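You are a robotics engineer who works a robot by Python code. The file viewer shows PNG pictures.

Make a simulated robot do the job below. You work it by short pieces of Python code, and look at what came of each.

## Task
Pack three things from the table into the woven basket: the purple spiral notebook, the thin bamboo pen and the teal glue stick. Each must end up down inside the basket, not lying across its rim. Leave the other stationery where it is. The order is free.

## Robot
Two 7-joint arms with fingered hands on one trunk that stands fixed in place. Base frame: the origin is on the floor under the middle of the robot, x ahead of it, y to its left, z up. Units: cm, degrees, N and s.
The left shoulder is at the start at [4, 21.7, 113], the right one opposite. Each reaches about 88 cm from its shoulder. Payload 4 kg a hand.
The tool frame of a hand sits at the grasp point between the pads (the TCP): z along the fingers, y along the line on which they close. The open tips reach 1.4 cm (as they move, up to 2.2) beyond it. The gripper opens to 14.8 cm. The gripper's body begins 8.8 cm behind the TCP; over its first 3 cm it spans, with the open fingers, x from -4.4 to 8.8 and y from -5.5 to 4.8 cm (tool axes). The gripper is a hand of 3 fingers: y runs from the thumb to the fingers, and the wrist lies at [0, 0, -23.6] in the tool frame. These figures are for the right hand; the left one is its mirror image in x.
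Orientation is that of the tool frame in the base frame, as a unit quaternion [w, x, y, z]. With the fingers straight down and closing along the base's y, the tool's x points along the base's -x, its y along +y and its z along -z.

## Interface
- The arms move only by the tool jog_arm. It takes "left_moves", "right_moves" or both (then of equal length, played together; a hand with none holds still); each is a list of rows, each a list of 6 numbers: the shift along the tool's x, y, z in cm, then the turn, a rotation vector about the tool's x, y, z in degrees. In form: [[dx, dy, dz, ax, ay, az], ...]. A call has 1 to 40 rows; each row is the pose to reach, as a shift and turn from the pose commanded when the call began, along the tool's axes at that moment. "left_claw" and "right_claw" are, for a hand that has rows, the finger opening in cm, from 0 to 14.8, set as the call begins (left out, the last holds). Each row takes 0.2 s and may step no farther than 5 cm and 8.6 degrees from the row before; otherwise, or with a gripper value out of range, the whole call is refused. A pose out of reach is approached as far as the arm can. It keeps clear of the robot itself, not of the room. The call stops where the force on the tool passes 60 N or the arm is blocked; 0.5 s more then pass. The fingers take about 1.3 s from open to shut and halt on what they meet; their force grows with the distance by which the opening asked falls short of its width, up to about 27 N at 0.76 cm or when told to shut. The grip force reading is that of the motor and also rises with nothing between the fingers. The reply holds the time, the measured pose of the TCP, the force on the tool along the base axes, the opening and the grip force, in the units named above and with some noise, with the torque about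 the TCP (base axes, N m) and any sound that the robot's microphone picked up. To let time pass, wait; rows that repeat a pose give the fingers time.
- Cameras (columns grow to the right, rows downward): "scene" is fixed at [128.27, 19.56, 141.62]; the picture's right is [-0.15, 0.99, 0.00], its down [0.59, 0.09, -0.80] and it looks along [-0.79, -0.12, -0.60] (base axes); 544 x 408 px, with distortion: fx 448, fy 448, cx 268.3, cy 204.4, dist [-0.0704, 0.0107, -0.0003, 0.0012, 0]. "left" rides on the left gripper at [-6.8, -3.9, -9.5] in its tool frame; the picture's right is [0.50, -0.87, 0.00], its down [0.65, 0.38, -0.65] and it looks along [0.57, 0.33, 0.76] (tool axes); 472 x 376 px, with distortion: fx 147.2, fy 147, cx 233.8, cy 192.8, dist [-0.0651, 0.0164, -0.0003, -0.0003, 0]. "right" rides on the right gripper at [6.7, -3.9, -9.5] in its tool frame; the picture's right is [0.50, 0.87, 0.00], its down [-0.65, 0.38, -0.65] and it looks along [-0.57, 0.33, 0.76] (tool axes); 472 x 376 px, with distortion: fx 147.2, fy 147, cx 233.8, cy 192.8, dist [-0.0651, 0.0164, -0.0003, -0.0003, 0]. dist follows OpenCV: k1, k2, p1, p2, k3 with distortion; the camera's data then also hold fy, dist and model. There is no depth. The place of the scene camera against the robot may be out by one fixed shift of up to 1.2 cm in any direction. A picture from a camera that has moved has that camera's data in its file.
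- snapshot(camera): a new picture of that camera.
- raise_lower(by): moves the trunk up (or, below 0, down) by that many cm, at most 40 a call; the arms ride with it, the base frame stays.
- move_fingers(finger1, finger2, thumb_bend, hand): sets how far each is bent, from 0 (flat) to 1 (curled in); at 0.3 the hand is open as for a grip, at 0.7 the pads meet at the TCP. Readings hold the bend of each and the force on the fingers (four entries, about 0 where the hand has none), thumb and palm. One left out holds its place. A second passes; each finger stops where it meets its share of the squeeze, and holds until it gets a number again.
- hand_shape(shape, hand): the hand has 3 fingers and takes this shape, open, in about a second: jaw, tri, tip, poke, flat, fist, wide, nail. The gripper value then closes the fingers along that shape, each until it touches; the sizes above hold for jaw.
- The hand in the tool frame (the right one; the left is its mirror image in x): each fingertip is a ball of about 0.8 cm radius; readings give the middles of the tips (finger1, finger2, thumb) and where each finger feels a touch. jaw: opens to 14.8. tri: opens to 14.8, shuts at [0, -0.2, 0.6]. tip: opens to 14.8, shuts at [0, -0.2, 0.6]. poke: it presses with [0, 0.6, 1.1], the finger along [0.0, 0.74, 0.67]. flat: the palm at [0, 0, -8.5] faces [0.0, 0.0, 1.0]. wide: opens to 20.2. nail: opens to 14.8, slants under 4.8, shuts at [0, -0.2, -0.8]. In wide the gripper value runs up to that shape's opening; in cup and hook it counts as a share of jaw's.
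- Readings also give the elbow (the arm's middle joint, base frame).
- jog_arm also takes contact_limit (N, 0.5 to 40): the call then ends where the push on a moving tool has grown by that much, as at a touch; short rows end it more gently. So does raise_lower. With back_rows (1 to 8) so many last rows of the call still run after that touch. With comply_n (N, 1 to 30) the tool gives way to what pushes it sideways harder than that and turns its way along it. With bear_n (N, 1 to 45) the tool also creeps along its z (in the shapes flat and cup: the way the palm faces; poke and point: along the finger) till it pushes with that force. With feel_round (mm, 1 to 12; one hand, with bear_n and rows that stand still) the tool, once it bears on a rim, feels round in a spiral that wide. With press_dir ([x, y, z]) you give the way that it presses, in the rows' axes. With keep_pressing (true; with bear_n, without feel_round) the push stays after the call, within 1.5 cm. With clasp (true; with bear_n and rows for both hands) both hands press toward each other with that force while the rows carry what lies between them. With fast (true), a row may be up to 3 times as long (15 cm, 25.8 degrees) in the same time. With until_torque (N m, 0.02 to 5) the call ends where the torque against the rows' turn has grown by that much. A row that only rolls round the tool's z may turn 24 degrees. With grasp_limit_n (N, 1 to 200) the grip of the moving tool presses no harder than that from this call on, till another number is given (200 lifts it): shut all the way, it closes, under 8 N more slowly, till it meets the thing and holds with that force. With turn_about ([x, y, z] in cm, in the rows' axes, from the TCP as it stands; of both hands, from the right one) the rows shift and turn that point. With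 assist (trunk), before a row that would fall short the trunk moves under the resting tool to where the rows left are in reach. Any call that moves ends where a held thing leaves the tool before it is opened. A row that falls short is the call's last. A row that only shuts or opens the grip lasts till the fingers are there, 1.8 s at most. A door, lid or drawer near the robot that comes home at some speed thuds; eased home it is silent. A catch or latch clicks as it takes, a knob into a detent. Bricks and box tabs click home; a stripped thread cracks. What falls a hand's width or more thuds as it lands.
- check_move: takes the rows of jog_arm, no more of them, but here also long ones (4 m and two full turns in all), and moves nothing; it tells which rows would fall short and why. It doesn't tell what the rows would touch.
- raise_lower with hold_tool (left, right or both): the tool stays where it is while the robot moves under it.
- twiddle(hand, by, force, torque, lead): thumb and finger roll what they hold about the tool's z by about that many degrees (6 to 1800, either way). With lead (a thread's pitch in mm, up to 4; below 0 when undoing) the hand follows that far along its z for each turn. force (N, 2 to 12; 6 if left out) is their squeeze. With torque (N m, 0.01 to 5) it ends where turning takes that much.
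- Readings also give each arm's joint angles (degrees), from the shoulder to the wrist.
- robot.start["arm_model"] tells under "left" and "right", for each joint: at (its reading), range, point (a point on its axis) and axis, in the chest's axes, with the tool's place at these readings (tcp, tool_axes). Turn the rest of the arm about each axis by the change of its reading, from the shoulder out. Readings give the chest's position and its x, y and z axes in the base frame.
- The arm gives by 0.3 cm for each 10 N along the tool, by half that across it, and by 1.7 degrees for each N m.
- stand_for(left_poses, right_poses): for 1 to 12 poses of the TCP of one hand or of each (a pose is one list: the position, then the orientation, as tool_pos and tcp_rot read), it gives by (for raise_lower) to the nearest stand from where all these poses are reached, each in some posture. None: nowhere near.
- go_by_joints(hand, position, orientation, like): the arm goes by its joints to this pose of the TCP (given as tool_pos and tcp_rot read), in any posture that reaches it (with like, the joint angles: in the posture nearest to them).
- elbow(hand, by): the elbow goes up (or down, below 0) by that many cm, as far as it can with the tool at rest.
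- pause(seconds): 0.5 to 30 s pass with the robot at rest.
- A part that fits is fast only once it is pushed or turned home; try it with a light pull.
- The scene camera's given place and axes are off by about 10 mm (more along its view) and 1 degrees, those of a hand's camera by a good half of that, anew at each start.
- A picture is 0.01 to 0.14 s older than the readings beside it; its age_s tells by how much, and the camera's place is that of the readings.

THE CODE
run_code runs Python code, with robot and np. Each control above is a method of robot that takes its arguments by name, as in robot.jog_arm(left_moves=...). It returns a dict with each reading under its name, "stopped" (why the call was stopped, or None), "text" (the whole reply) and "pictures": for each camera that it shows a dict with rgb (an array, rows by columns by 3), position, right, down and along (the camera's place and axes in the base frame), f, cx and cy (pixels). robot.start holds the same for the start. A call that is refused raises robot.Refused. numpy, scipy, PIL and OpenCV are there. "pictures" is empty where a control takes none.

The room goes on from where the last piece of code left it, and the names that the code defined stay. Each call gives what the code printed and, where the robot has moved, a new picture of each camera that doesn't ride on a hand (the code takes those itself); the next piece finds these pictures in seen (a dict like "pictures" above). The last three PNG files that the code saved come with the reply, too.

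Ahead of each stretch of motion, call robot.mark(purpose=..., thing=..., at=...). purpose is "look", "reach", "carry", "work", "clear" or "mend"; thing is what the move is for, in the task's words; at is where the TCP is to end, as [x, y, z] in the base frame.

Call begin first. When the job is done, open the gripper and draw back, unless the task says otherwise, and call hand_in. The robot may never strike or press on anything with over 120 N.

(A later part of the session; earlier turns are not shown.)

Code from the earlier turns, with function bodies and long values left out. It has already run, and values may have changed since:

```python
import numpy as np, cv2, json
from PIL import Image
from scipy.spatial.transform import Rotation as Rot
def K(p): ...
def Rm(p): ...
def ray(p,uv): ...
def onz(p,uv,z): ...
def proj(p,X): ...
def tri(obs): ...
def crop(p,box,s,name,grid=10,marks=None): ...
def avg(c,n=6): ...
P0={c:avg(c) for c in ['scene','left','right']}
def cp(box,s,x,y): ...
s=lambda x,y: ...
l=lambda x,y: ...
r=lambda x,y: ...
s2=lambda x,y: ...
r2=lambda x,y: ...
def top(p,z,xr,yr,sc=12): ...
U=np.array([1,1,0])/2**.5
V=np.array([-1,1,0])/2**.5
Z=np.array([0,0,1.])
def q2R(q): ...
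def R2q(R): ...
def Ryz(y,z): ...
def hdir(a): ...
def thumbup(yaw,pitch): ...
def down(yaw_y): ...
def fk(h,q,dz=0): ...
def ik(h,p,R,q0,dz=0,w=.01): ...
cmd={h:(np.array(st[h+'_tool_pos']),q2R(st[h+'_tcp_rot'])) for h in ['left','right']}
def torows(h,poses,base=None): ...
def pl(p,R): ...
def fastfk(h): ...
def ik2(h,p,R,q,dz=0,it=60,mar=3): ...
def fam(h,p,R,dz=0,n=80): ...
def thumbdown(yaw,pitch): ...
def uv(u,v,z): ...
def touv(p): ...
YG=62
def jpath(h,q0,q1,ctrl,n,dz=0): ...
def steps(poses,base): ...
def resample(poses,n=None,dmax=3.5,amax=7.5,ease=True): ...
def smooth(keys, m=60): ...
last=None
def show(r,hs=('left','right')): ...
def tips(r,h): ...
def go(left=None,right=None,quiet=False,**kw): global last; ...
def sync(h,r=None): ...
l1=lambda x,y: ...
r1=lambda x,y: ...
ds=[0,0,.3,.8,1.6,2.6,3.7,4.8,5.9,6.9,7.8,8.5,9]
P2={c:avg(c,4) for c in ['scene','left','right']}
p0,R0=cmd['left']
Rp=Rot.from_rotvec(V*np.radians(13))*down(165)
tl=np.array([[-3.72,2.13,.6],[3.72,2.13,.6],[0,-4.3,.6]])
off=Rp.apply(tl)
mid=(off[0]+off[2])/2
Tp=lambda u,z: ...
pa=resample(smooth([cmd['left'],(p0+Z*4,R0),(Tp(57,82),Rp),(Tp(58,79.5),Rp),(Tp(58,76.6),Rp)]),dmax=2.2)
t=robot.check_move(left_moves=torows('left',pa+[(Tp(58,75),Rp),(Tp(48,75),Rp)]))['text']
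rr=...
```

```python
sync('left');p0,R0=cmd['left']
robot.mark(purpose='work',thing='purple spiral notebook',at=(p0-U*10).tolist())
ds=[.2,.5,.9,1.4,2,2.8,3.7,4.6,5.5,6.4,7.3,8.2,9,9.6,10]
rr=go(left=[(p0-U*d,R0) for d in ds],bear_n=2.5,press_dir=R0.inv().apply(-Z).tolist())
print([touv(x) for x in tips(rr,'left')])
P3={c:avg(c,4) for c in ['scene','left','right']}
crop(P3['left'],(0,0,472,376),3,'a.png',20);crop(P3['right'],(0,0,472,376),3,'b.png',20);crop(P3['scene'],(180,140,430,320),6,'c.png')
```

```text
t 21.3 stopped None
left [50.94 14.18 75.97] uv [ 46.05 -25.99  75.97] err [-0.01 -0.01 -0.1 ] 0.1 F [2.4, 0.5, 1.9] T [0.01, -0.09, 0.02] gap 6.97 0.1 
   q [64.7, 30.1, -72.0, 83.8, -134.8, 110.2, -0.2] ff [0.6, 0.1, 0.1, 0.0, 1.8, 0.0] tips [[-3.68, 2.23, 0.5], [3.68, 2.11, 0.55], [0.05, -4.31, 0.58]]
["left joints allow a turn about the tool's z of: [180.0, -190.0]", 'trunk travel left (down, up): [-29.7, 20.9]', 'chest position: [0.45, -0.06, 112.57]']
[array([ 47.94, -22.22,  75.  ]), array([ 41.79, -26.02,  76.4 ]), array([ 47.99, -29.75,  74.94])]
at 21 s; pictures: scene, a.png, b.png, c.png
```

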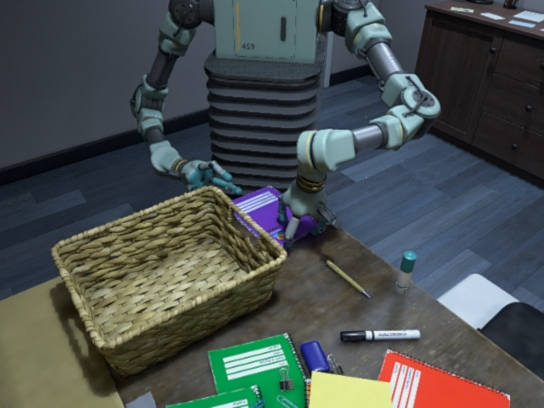

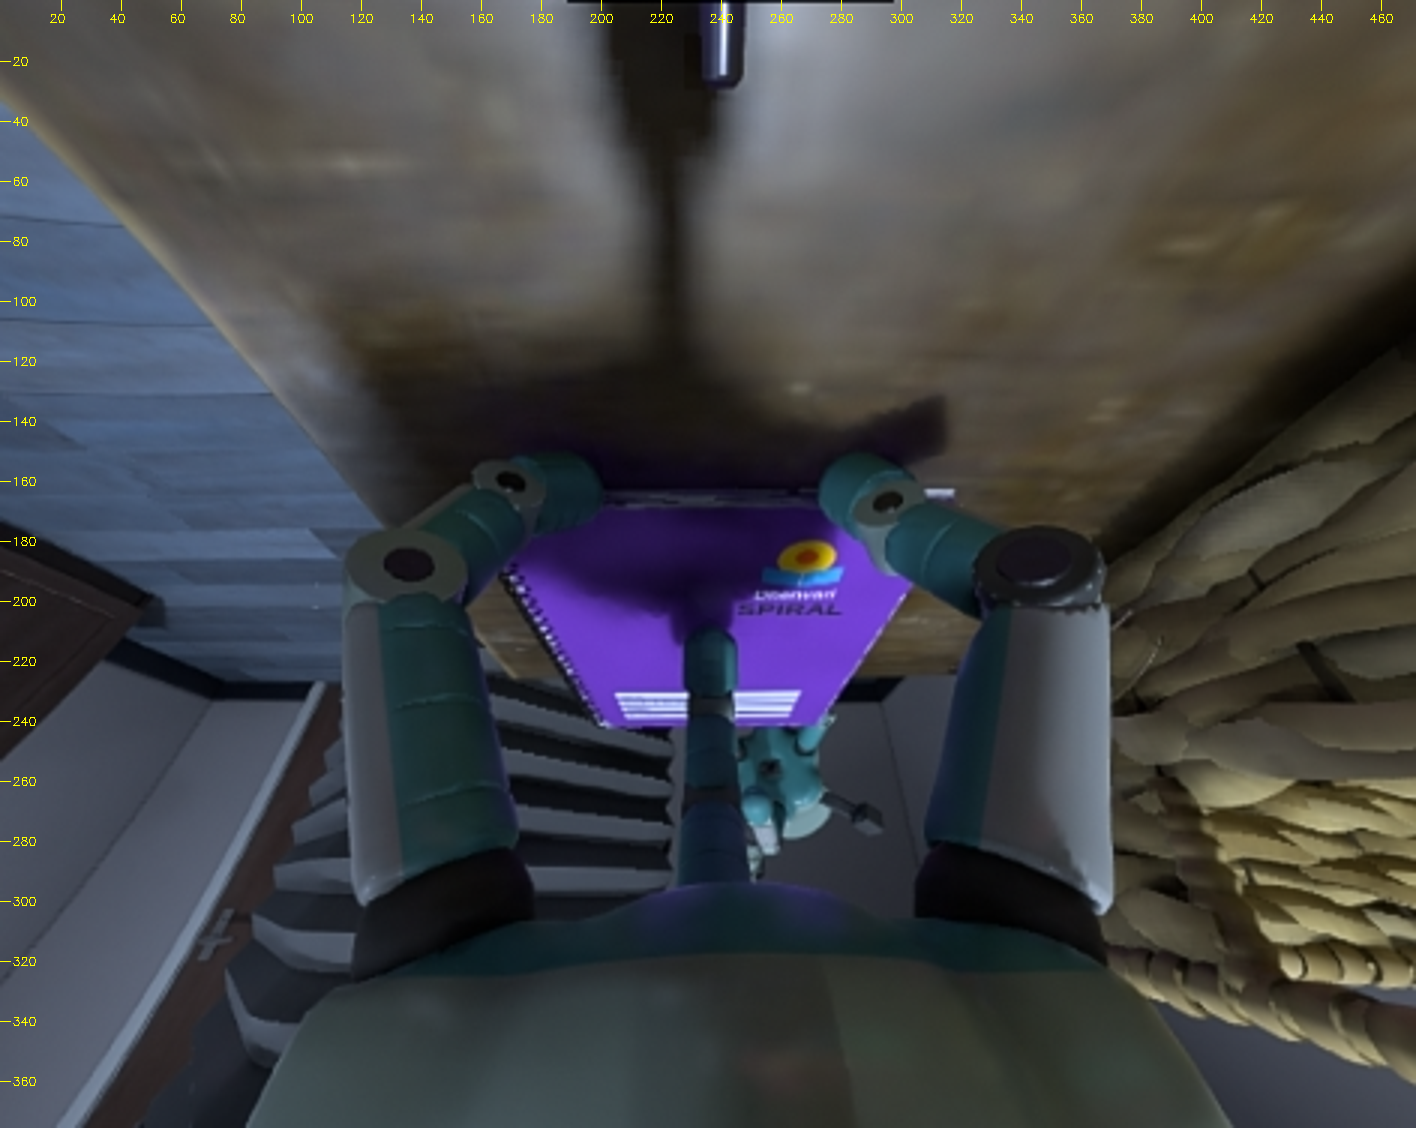

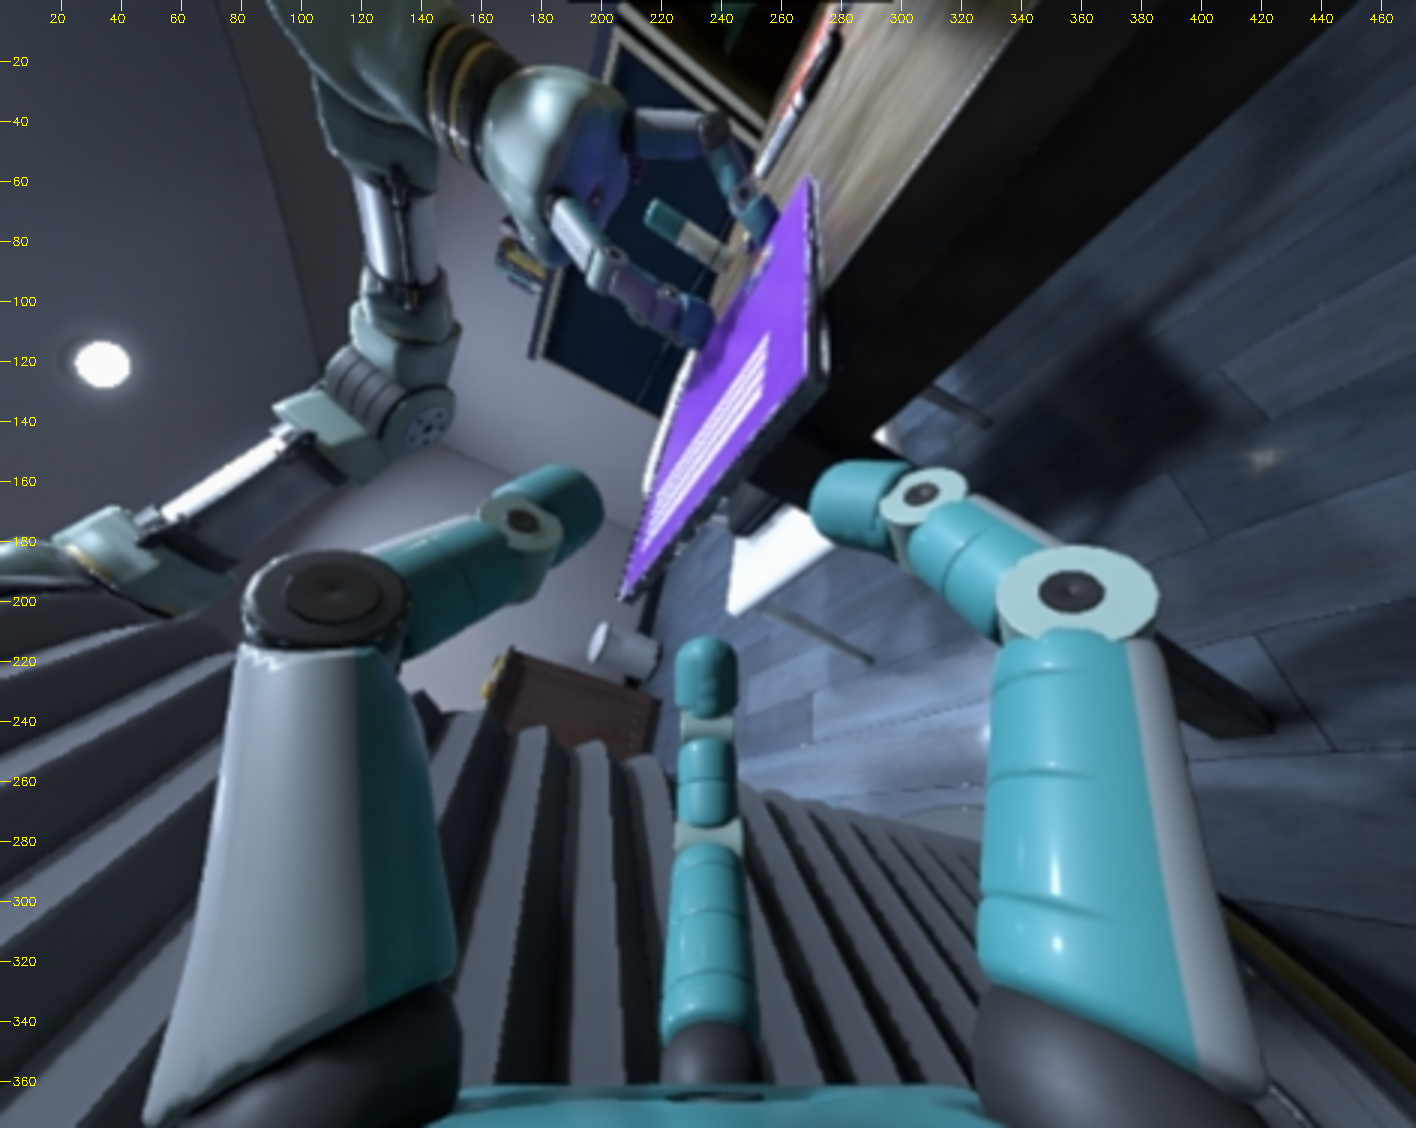

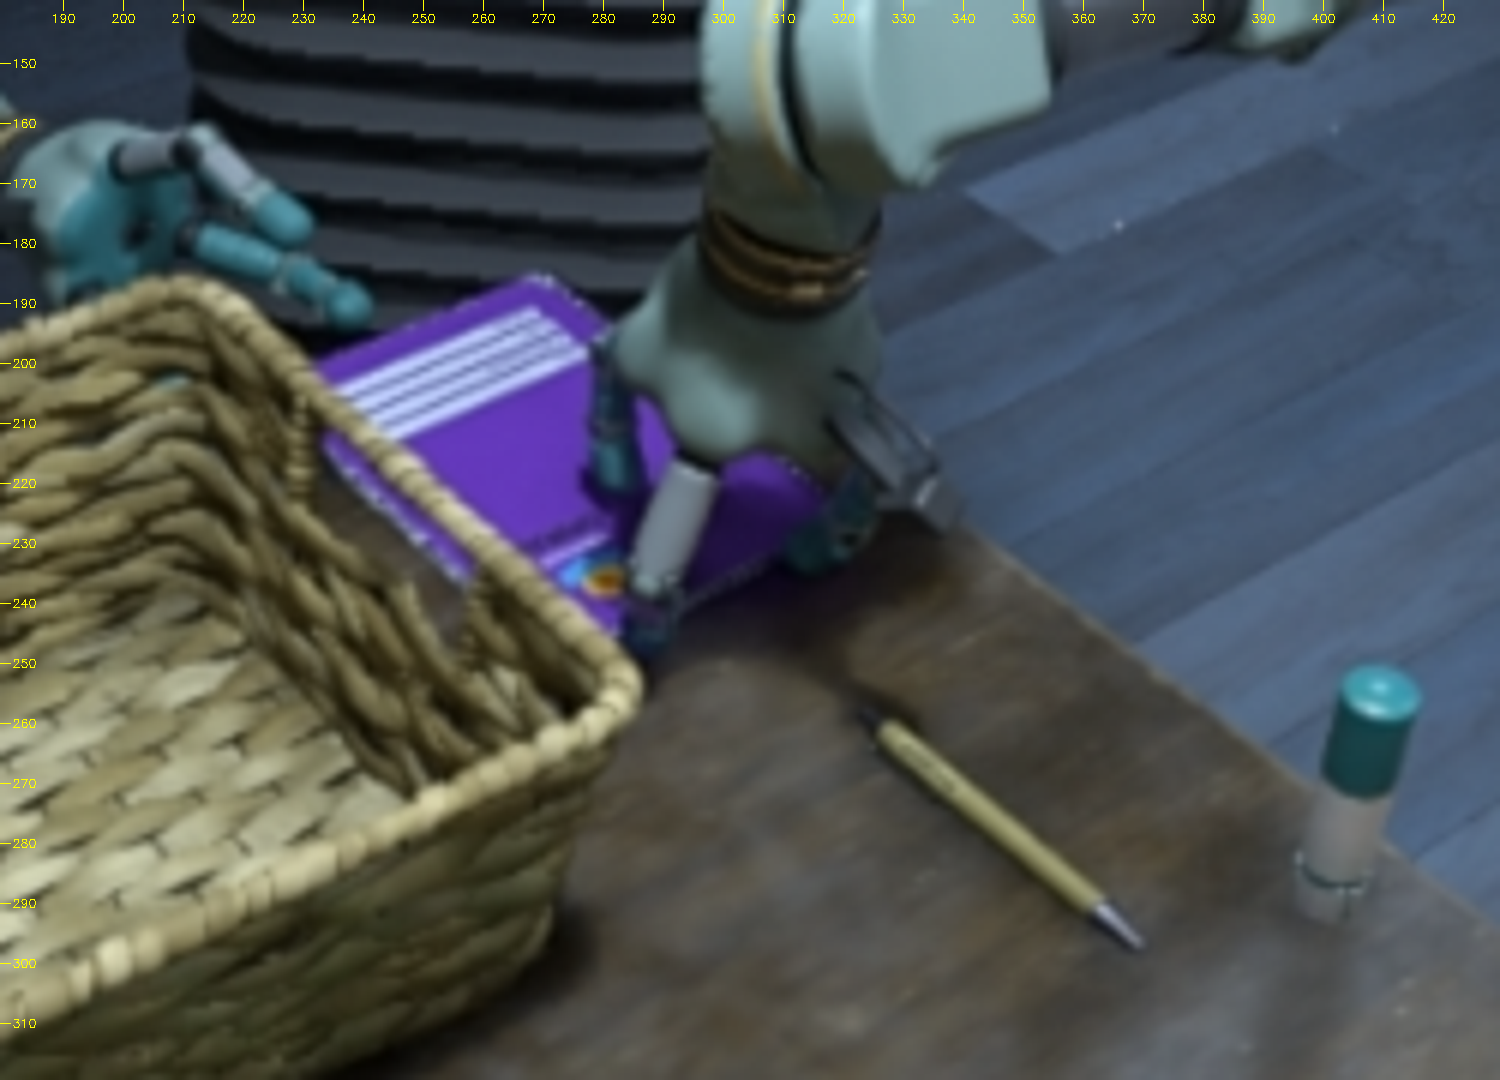

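```python
sync('left');p0,R0=cmd['left']
R3=P3['right']
print('D',touv(onz(R3,cp((0,0),3,808,377),74.3)),'A',touv(onz(P3['scene'],cp((180,140),6,541,272),74.85)))
LW=uv(60,-25.5,89)
pleft=resample(smooth([cmd['left'],(p0+U*2+Z*7,R0),(LW,down(135))]),dmax=2.5)
G=uv(29.8,-27.3,74.1)
pr=resample(smooth([cmd['right'],(G-hdir(YG)*6.5-Z*.7,thumbup(YG,0)),(G-hdir(YG)*2-Z*.4,thumbup(YG,0)),(G,thumbup(YG,0))]),n=len(pleft))
print(len(pr),[touv(p) for p,R in pr])
robot.mark(purpose='reach',thing='purple spiral notebook',at=G.tolist())
rr=go(left=pleft,right=pr,right_claw=4.5)
print([touv(x) for x in tips(rr,'right')])
P4={c:avg(c,4) for c in ['scene','left','right']}
crop(P4['left'],(0,0,472,376),3,'a.png',20);crop(P4['right'],(0,0,472,376),3,'b.png',20);crop(P4['scene'],(180,140,430,320),6,'c.png')
```

```text
D [ 26.44 -33.6   74.3 ] A [ 26.33 -19.03  74.85]
10 [array([ 22.61, -29.55,  74.4 ]), array([ 23.21, -29.35,  74.11]), array([ 24.12, -29.06,  73.89]), array([ 25.06, -28.76,  73.78]), array([ 26.  , -28.47,  73.75]), array([ 26.94, -28.18,  73.77]), array([ 27.88, -27.89,  73.83]), array([ 28.82, -27.6 ,  73.94]), array([ 29.48, -27.4 ,  74.04]), array([ 29.8, -27.3,  74.1])]
t 24.6 stopped None
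left [60.5  24.47 88.89] uv [ 60.08 -25.48  88.89] err [ 0.04  0.07 -0.11] 0.3 F [0.1, 0.7, 0.3] T [-0.02, 0.01, 0.01] gap 6.92 0.2 
   q [87.5, 33.1, -84.7, 71.3, -130.7, 113.4, -44.1] ff [0.1, 0.0, 0.0, 0.0, 0.0, 0.0] tips [[-3.76, 2.24, 0.59], [3.68, 2.11, 0.55], [0.05, -4.31, 0.58]]
right [40.33  1.75 74.11] uv [ 29.76 -27.28  74.11] err [-0.05 -0.02  0.01] 0.4 F [0.2, 0.1, 0.3] T [0.04, 0.01, -0.02] gap 4.51 0.1 
   q [0.7, 25.0, -37.2, 101.6, -68.1, 27.5, -106.6] ff [0.1, 0.1, 0.0, 0.0, 0.0, 0.0] tips [[2.59, 1.46, 0.62], [-2.58, 1.54, 0.58], [-0.07, -3.08, 0.57]]
["left joints allow a turn about the tool's z of: [130.0, -230.0]", "right joints allow a turn about the tool's z of: [360.0, -70.0]", 'trunk travel left (down, up): [-29.7, 20.9]', 'chest position: [0.51, -0.01, 112.57]']
[array([ 31.11, -29.57,  72.66]), array([ 29.56, -24.64,  72.57]), array([ 30.26, -27.05,  77.19])]
at 25 s; pictures: scene, a.png, b.png, c.png
```

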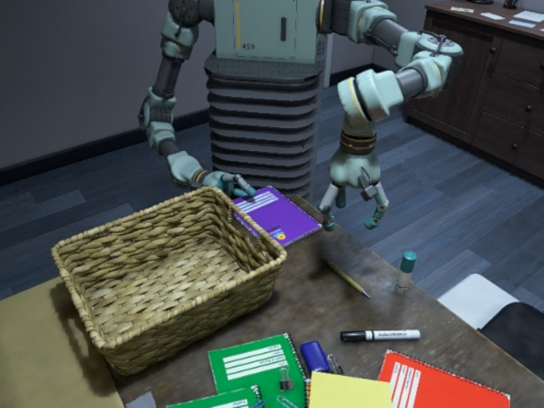

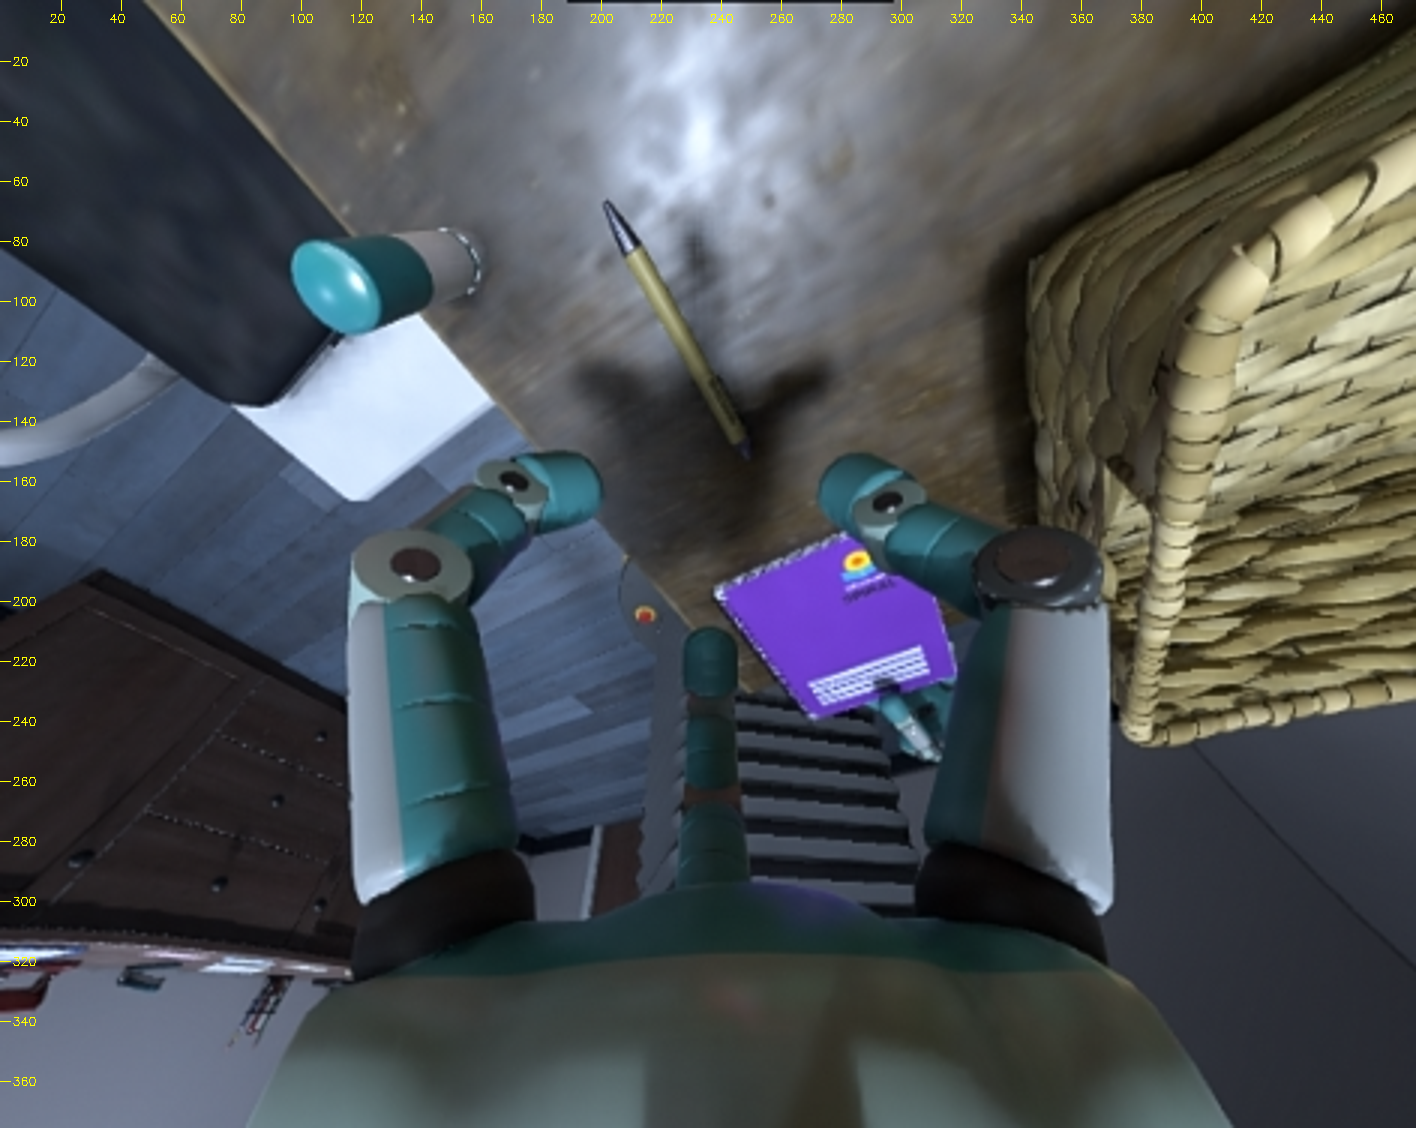

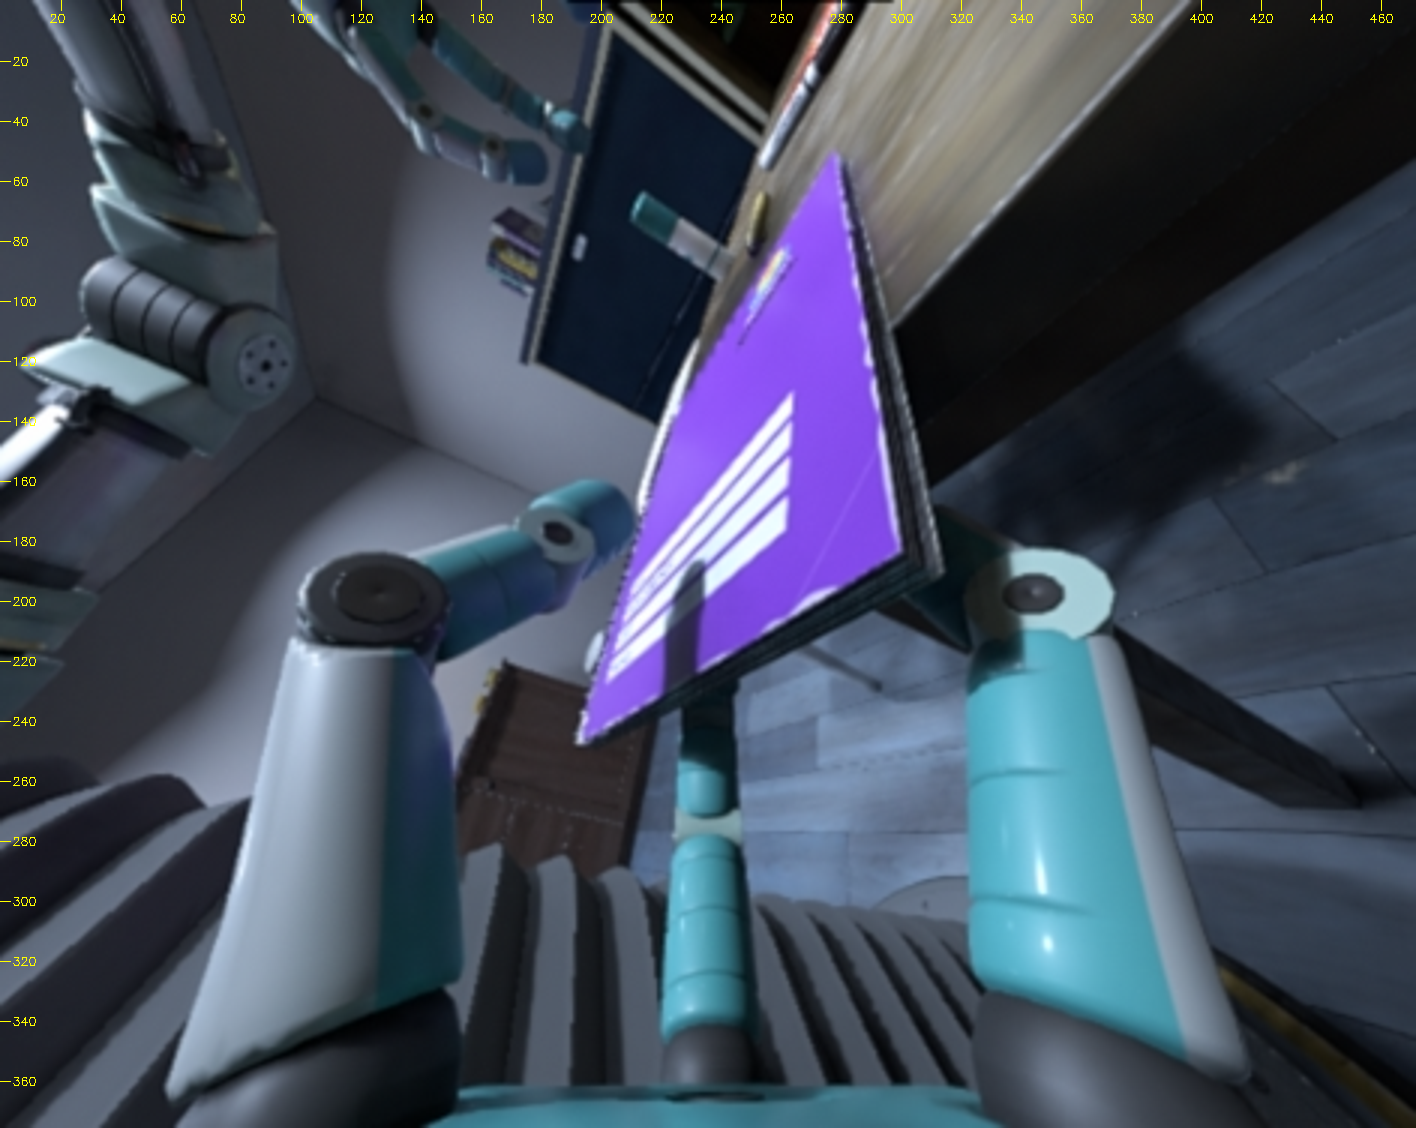

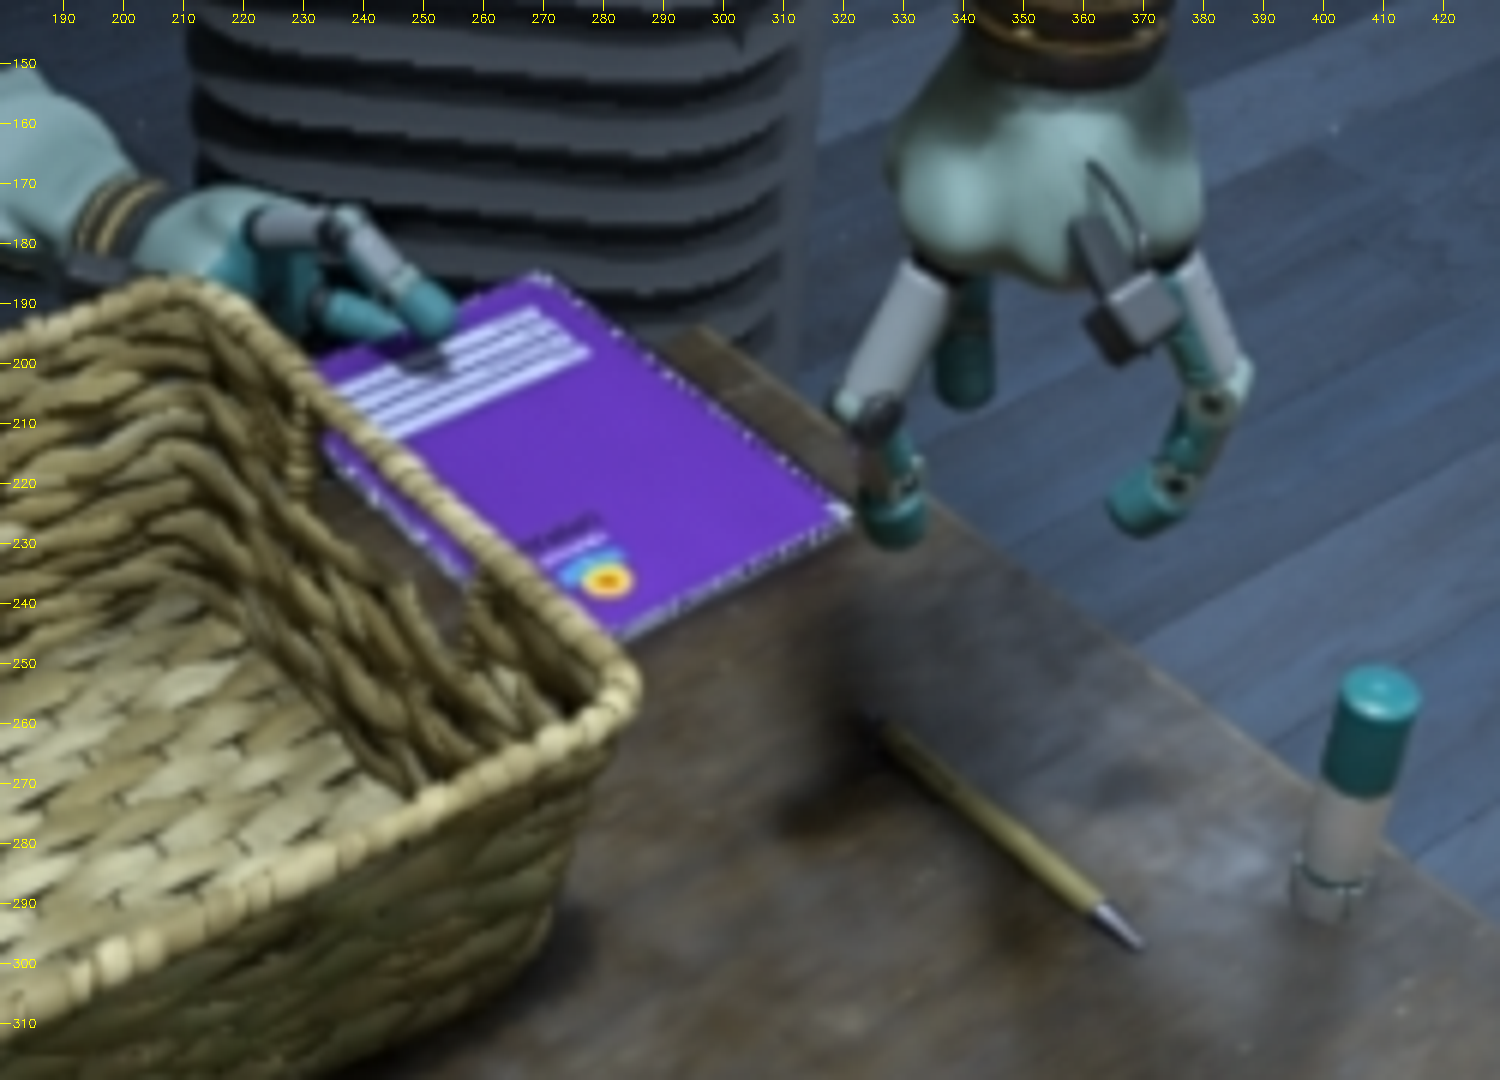

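```python
robot.mark(purpose='reach',thing='purple spiral notebook',at=G.tolist())
rr=go(right=[cmd['right']],right_claw=0)
print([touv(x) for x in tips(rr,'right')])
print(rr['text'])
P5={c:avg(c,4) for c in ['scene','left','right']}
crop(P5['right'],(0,0,472,376),3,'b.png',20);crop(P5['scene'],(180,140,430,320),6,'c.png')
```

```text
t 27.0 stopped None
right [40.34  1.75 74.11] uv [ 29.76 -27.29  74.11] err [-0.04 -0.02  0.01] 0.4 F [1.3, 0.6, 0.2] T [0.04, 0.0, -0.01] gap 1.01 27.5 
   q [0.6, 24.9, -37.1, 101.5, -68.1, 27.6, -106.7] ff [0.1, 0.1, 0.0, 0.0, 25.5, 0.0] tips [[0.52, 0.66, 0.37], [-0.58, 0.77, 0.31], [-0.01, -0.96, 0.57]]
["right joints allow a turn about the tool's z of: [360.0, -70.0]", 'trunk travel left (down, up): [-29.7, 20.9]', 'chest position: [0.51, -0.01, 112.57]']
[array([ 30.27, -27.68,  73.45]), array([ 29.89, -26.64,  73.34]), array([ 30.3 , -27.11,  75.07])]
time: 27.0
left_tool_pos: [60.53, 24.47, 88.85]
left_tcp_rot: [0.0, -0.385, 0.923, 0.0]
left_contact_force: [-0.4, -0.7, -0.1]
left_mean force: [0.1, -0.02, 0.04]
left_ft_torque: [0.0, 0.01, -0.01]
left_finger_gap: 6.92
left_finger_force: 0.1
left_shape: jaw
left_bend: [0.51, 0.51, 0.51]
left_finger forces: [0.0, 0.1, 0.0, 0.0, 0.0, 0.1]
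left_fingertips: [[-3.76, 2.24, 0.59], [3.68, 2.11, 0.55], [0.05, -4.31, 0.58]]
left_joint angles: [87.5, 33.1, -84.7, 71.2, -130.7, 113.4, -44.1]
left_elbow: [36.5, 38.95, 111.54]
right_tool_pos: [40.34, 1.75, 74.11]
right_tcp_rot: [0.688, -0.684, 0.17, -0.172]
right_contact_force: [1.3, 0.6, 0.2]
right_mean force: [-0.07, 0.22, -0.21]
right_ft_torque: [0.04, 0.0, -0.01]
right_finger_gap: 1.01
right_finger_force: 27.5
right_shape: jaw
right_bend: [0.71, 0.71, 0.68]
right_finger forces: [0.1, 0.1, 0.0, 0.0, 25.5, 0.0]
right_fingertips: [[0.52, 0.66, 0.37], [-0.58, 0.77, 0.31], [-0.01, -0.96, 0.57]]
right_touch: [-, -, [-0.06, -0.57, 0.51]]
right_joint angles: [0.6, 24.9, -37.1, 101.5, -68.1, 27.6, -106.7]
right_elbow: [6.7, -35.55, 78.74]
right joints allow a turn about the tool's z of: [360.0, -70.0]
trunk travel left (down, up): [-29.7, 20.9]
chest position: [0.51, -0.01, 112.57]
chest axes: [[1.0, 0.0, -0.0039], [0.0, 1.0, -0.0004], [0.0039, 0.0004, 1.0]]
at 27 s; pictures: scene, b.png, c.png
```

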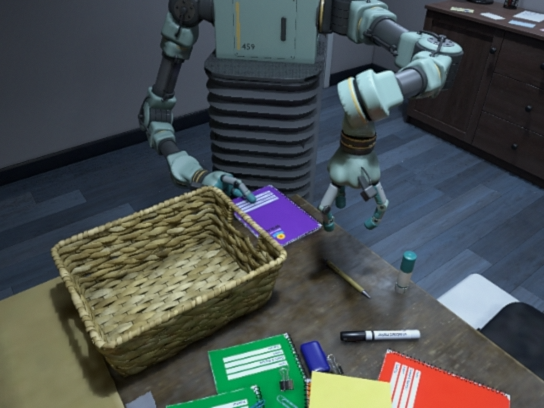

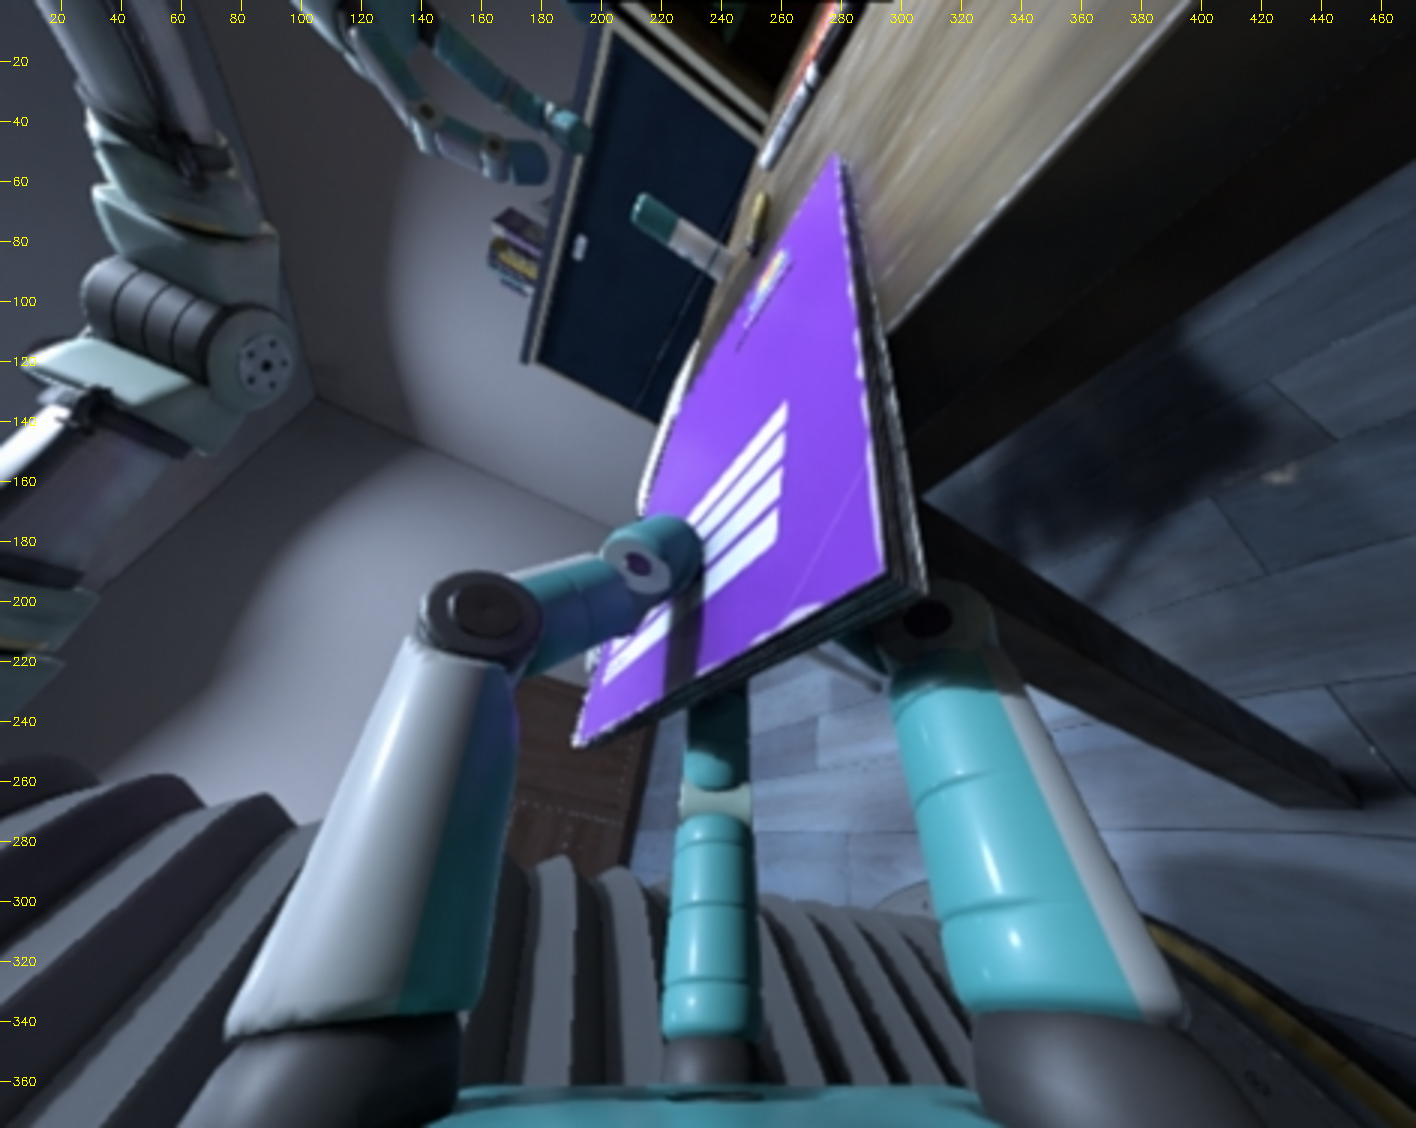

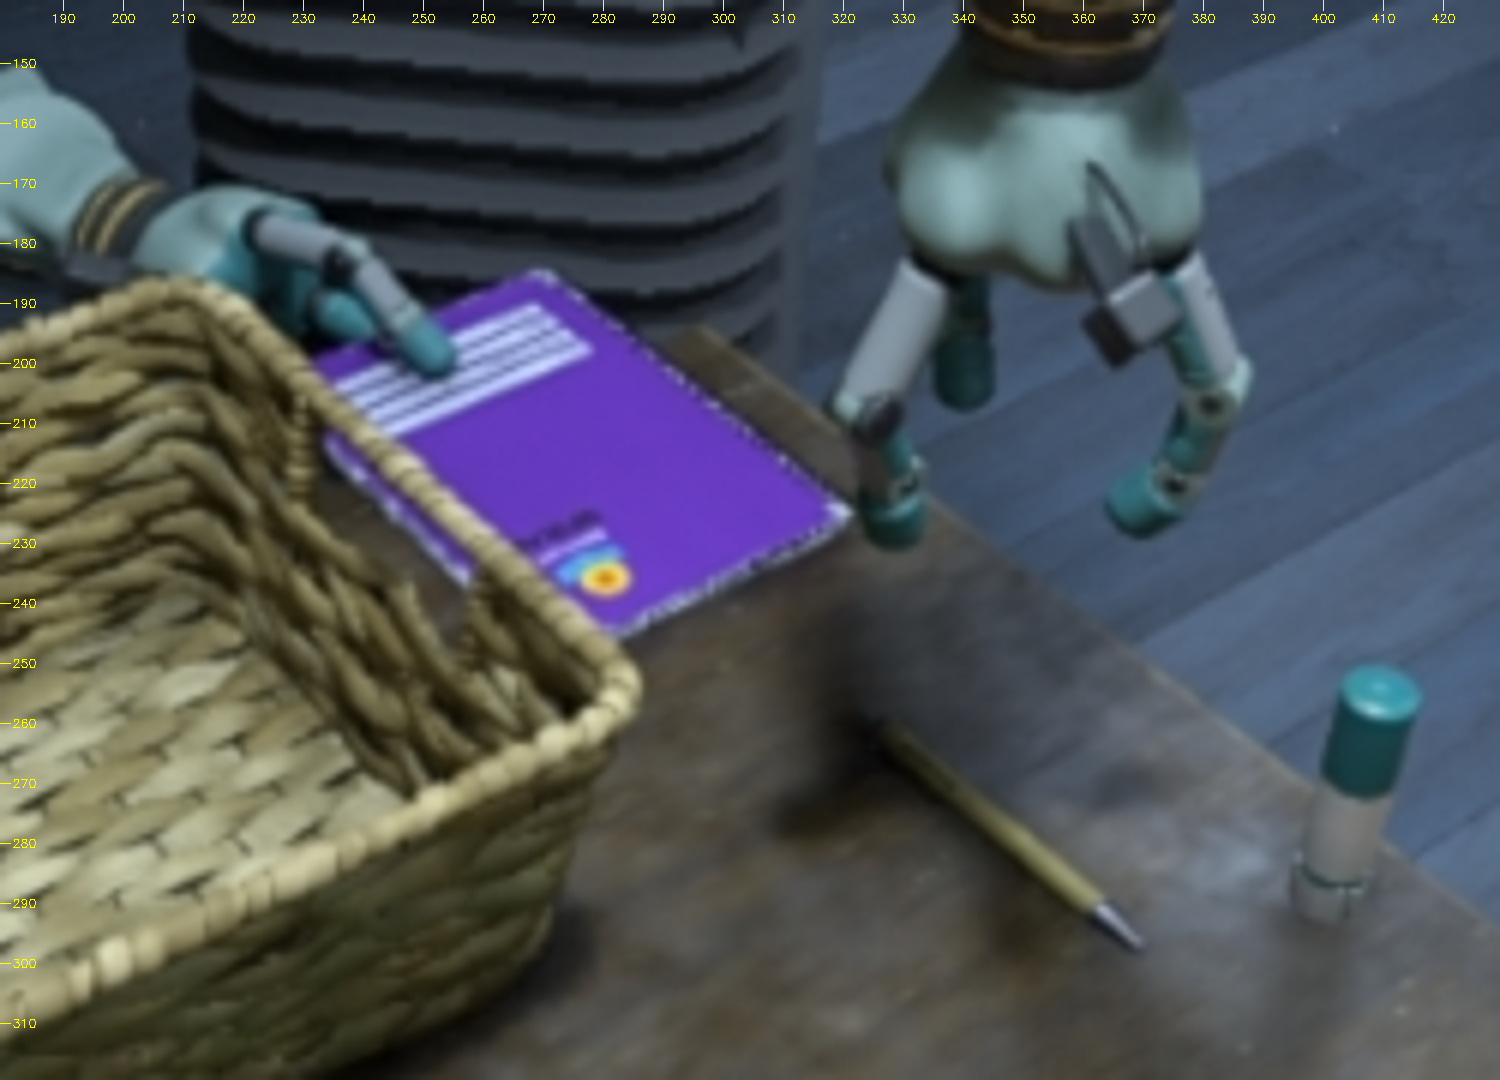

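```python
def tcam(p,r,h):
    T=np.array(r[h+'_tool_pos']);R=q2R(r[h+'_tcp_rot']).inv();q=dict(p)
    q['position']=R.apply(p['position']-T)
    for k in ['right','down','along']: q[k]=R.apply(p[k])
    return q
TC={'left':tcam(P5['left'],last,'left'),'right':tcam(P5['right'],last,'right')}
def thumbpt(h,xy,side):
    p=TC[h];d=ray(p,cp((0,0),3,*xy));o=p['position'];return (o+d*(side-o[0])/d[0]).round(2)
print('14.8',thumbpt('left',(1062,562),-1),thumbpt('left',(1031,443),-.9))
print('7',thumbpt('left',(1033,561),-1),thumbpt('left',(887,502),-.9))
print('4.5',thumbpt('right',(380,594),1),thumbpt('right',(558,533),.9))
print('1',thumbpt('right',(488,613),1),thumbpt('right',(639,564),.9))
Image.fromarray(top(P5['scene'],87.3,(45,100),(-35,20),16)).save('a.png')
Image.fromarray(top(P0['right'],87.3,(45,100),(-35,20),16)).save('b.png')
Image.fromarray(top(P5['left'],87.3,(45,100),(-35,20),16)).save('c.png')
```

```text
14.8 [-1.   -6.36 -4.89] [-0.9  -7.49 -1.98]
7 [-1.   -6.08 -4.7 ] [-0.9  -4.81 -1.88]
4.5 [ 1.   -5.77 -5.16] [ 0.9  -3.92 -2.26]
1 [ 1.   -4.4  -4.84] [ 0.9  -2.16 -2.16]
at 27 s; pictures: a.png, b.png, c.png
```

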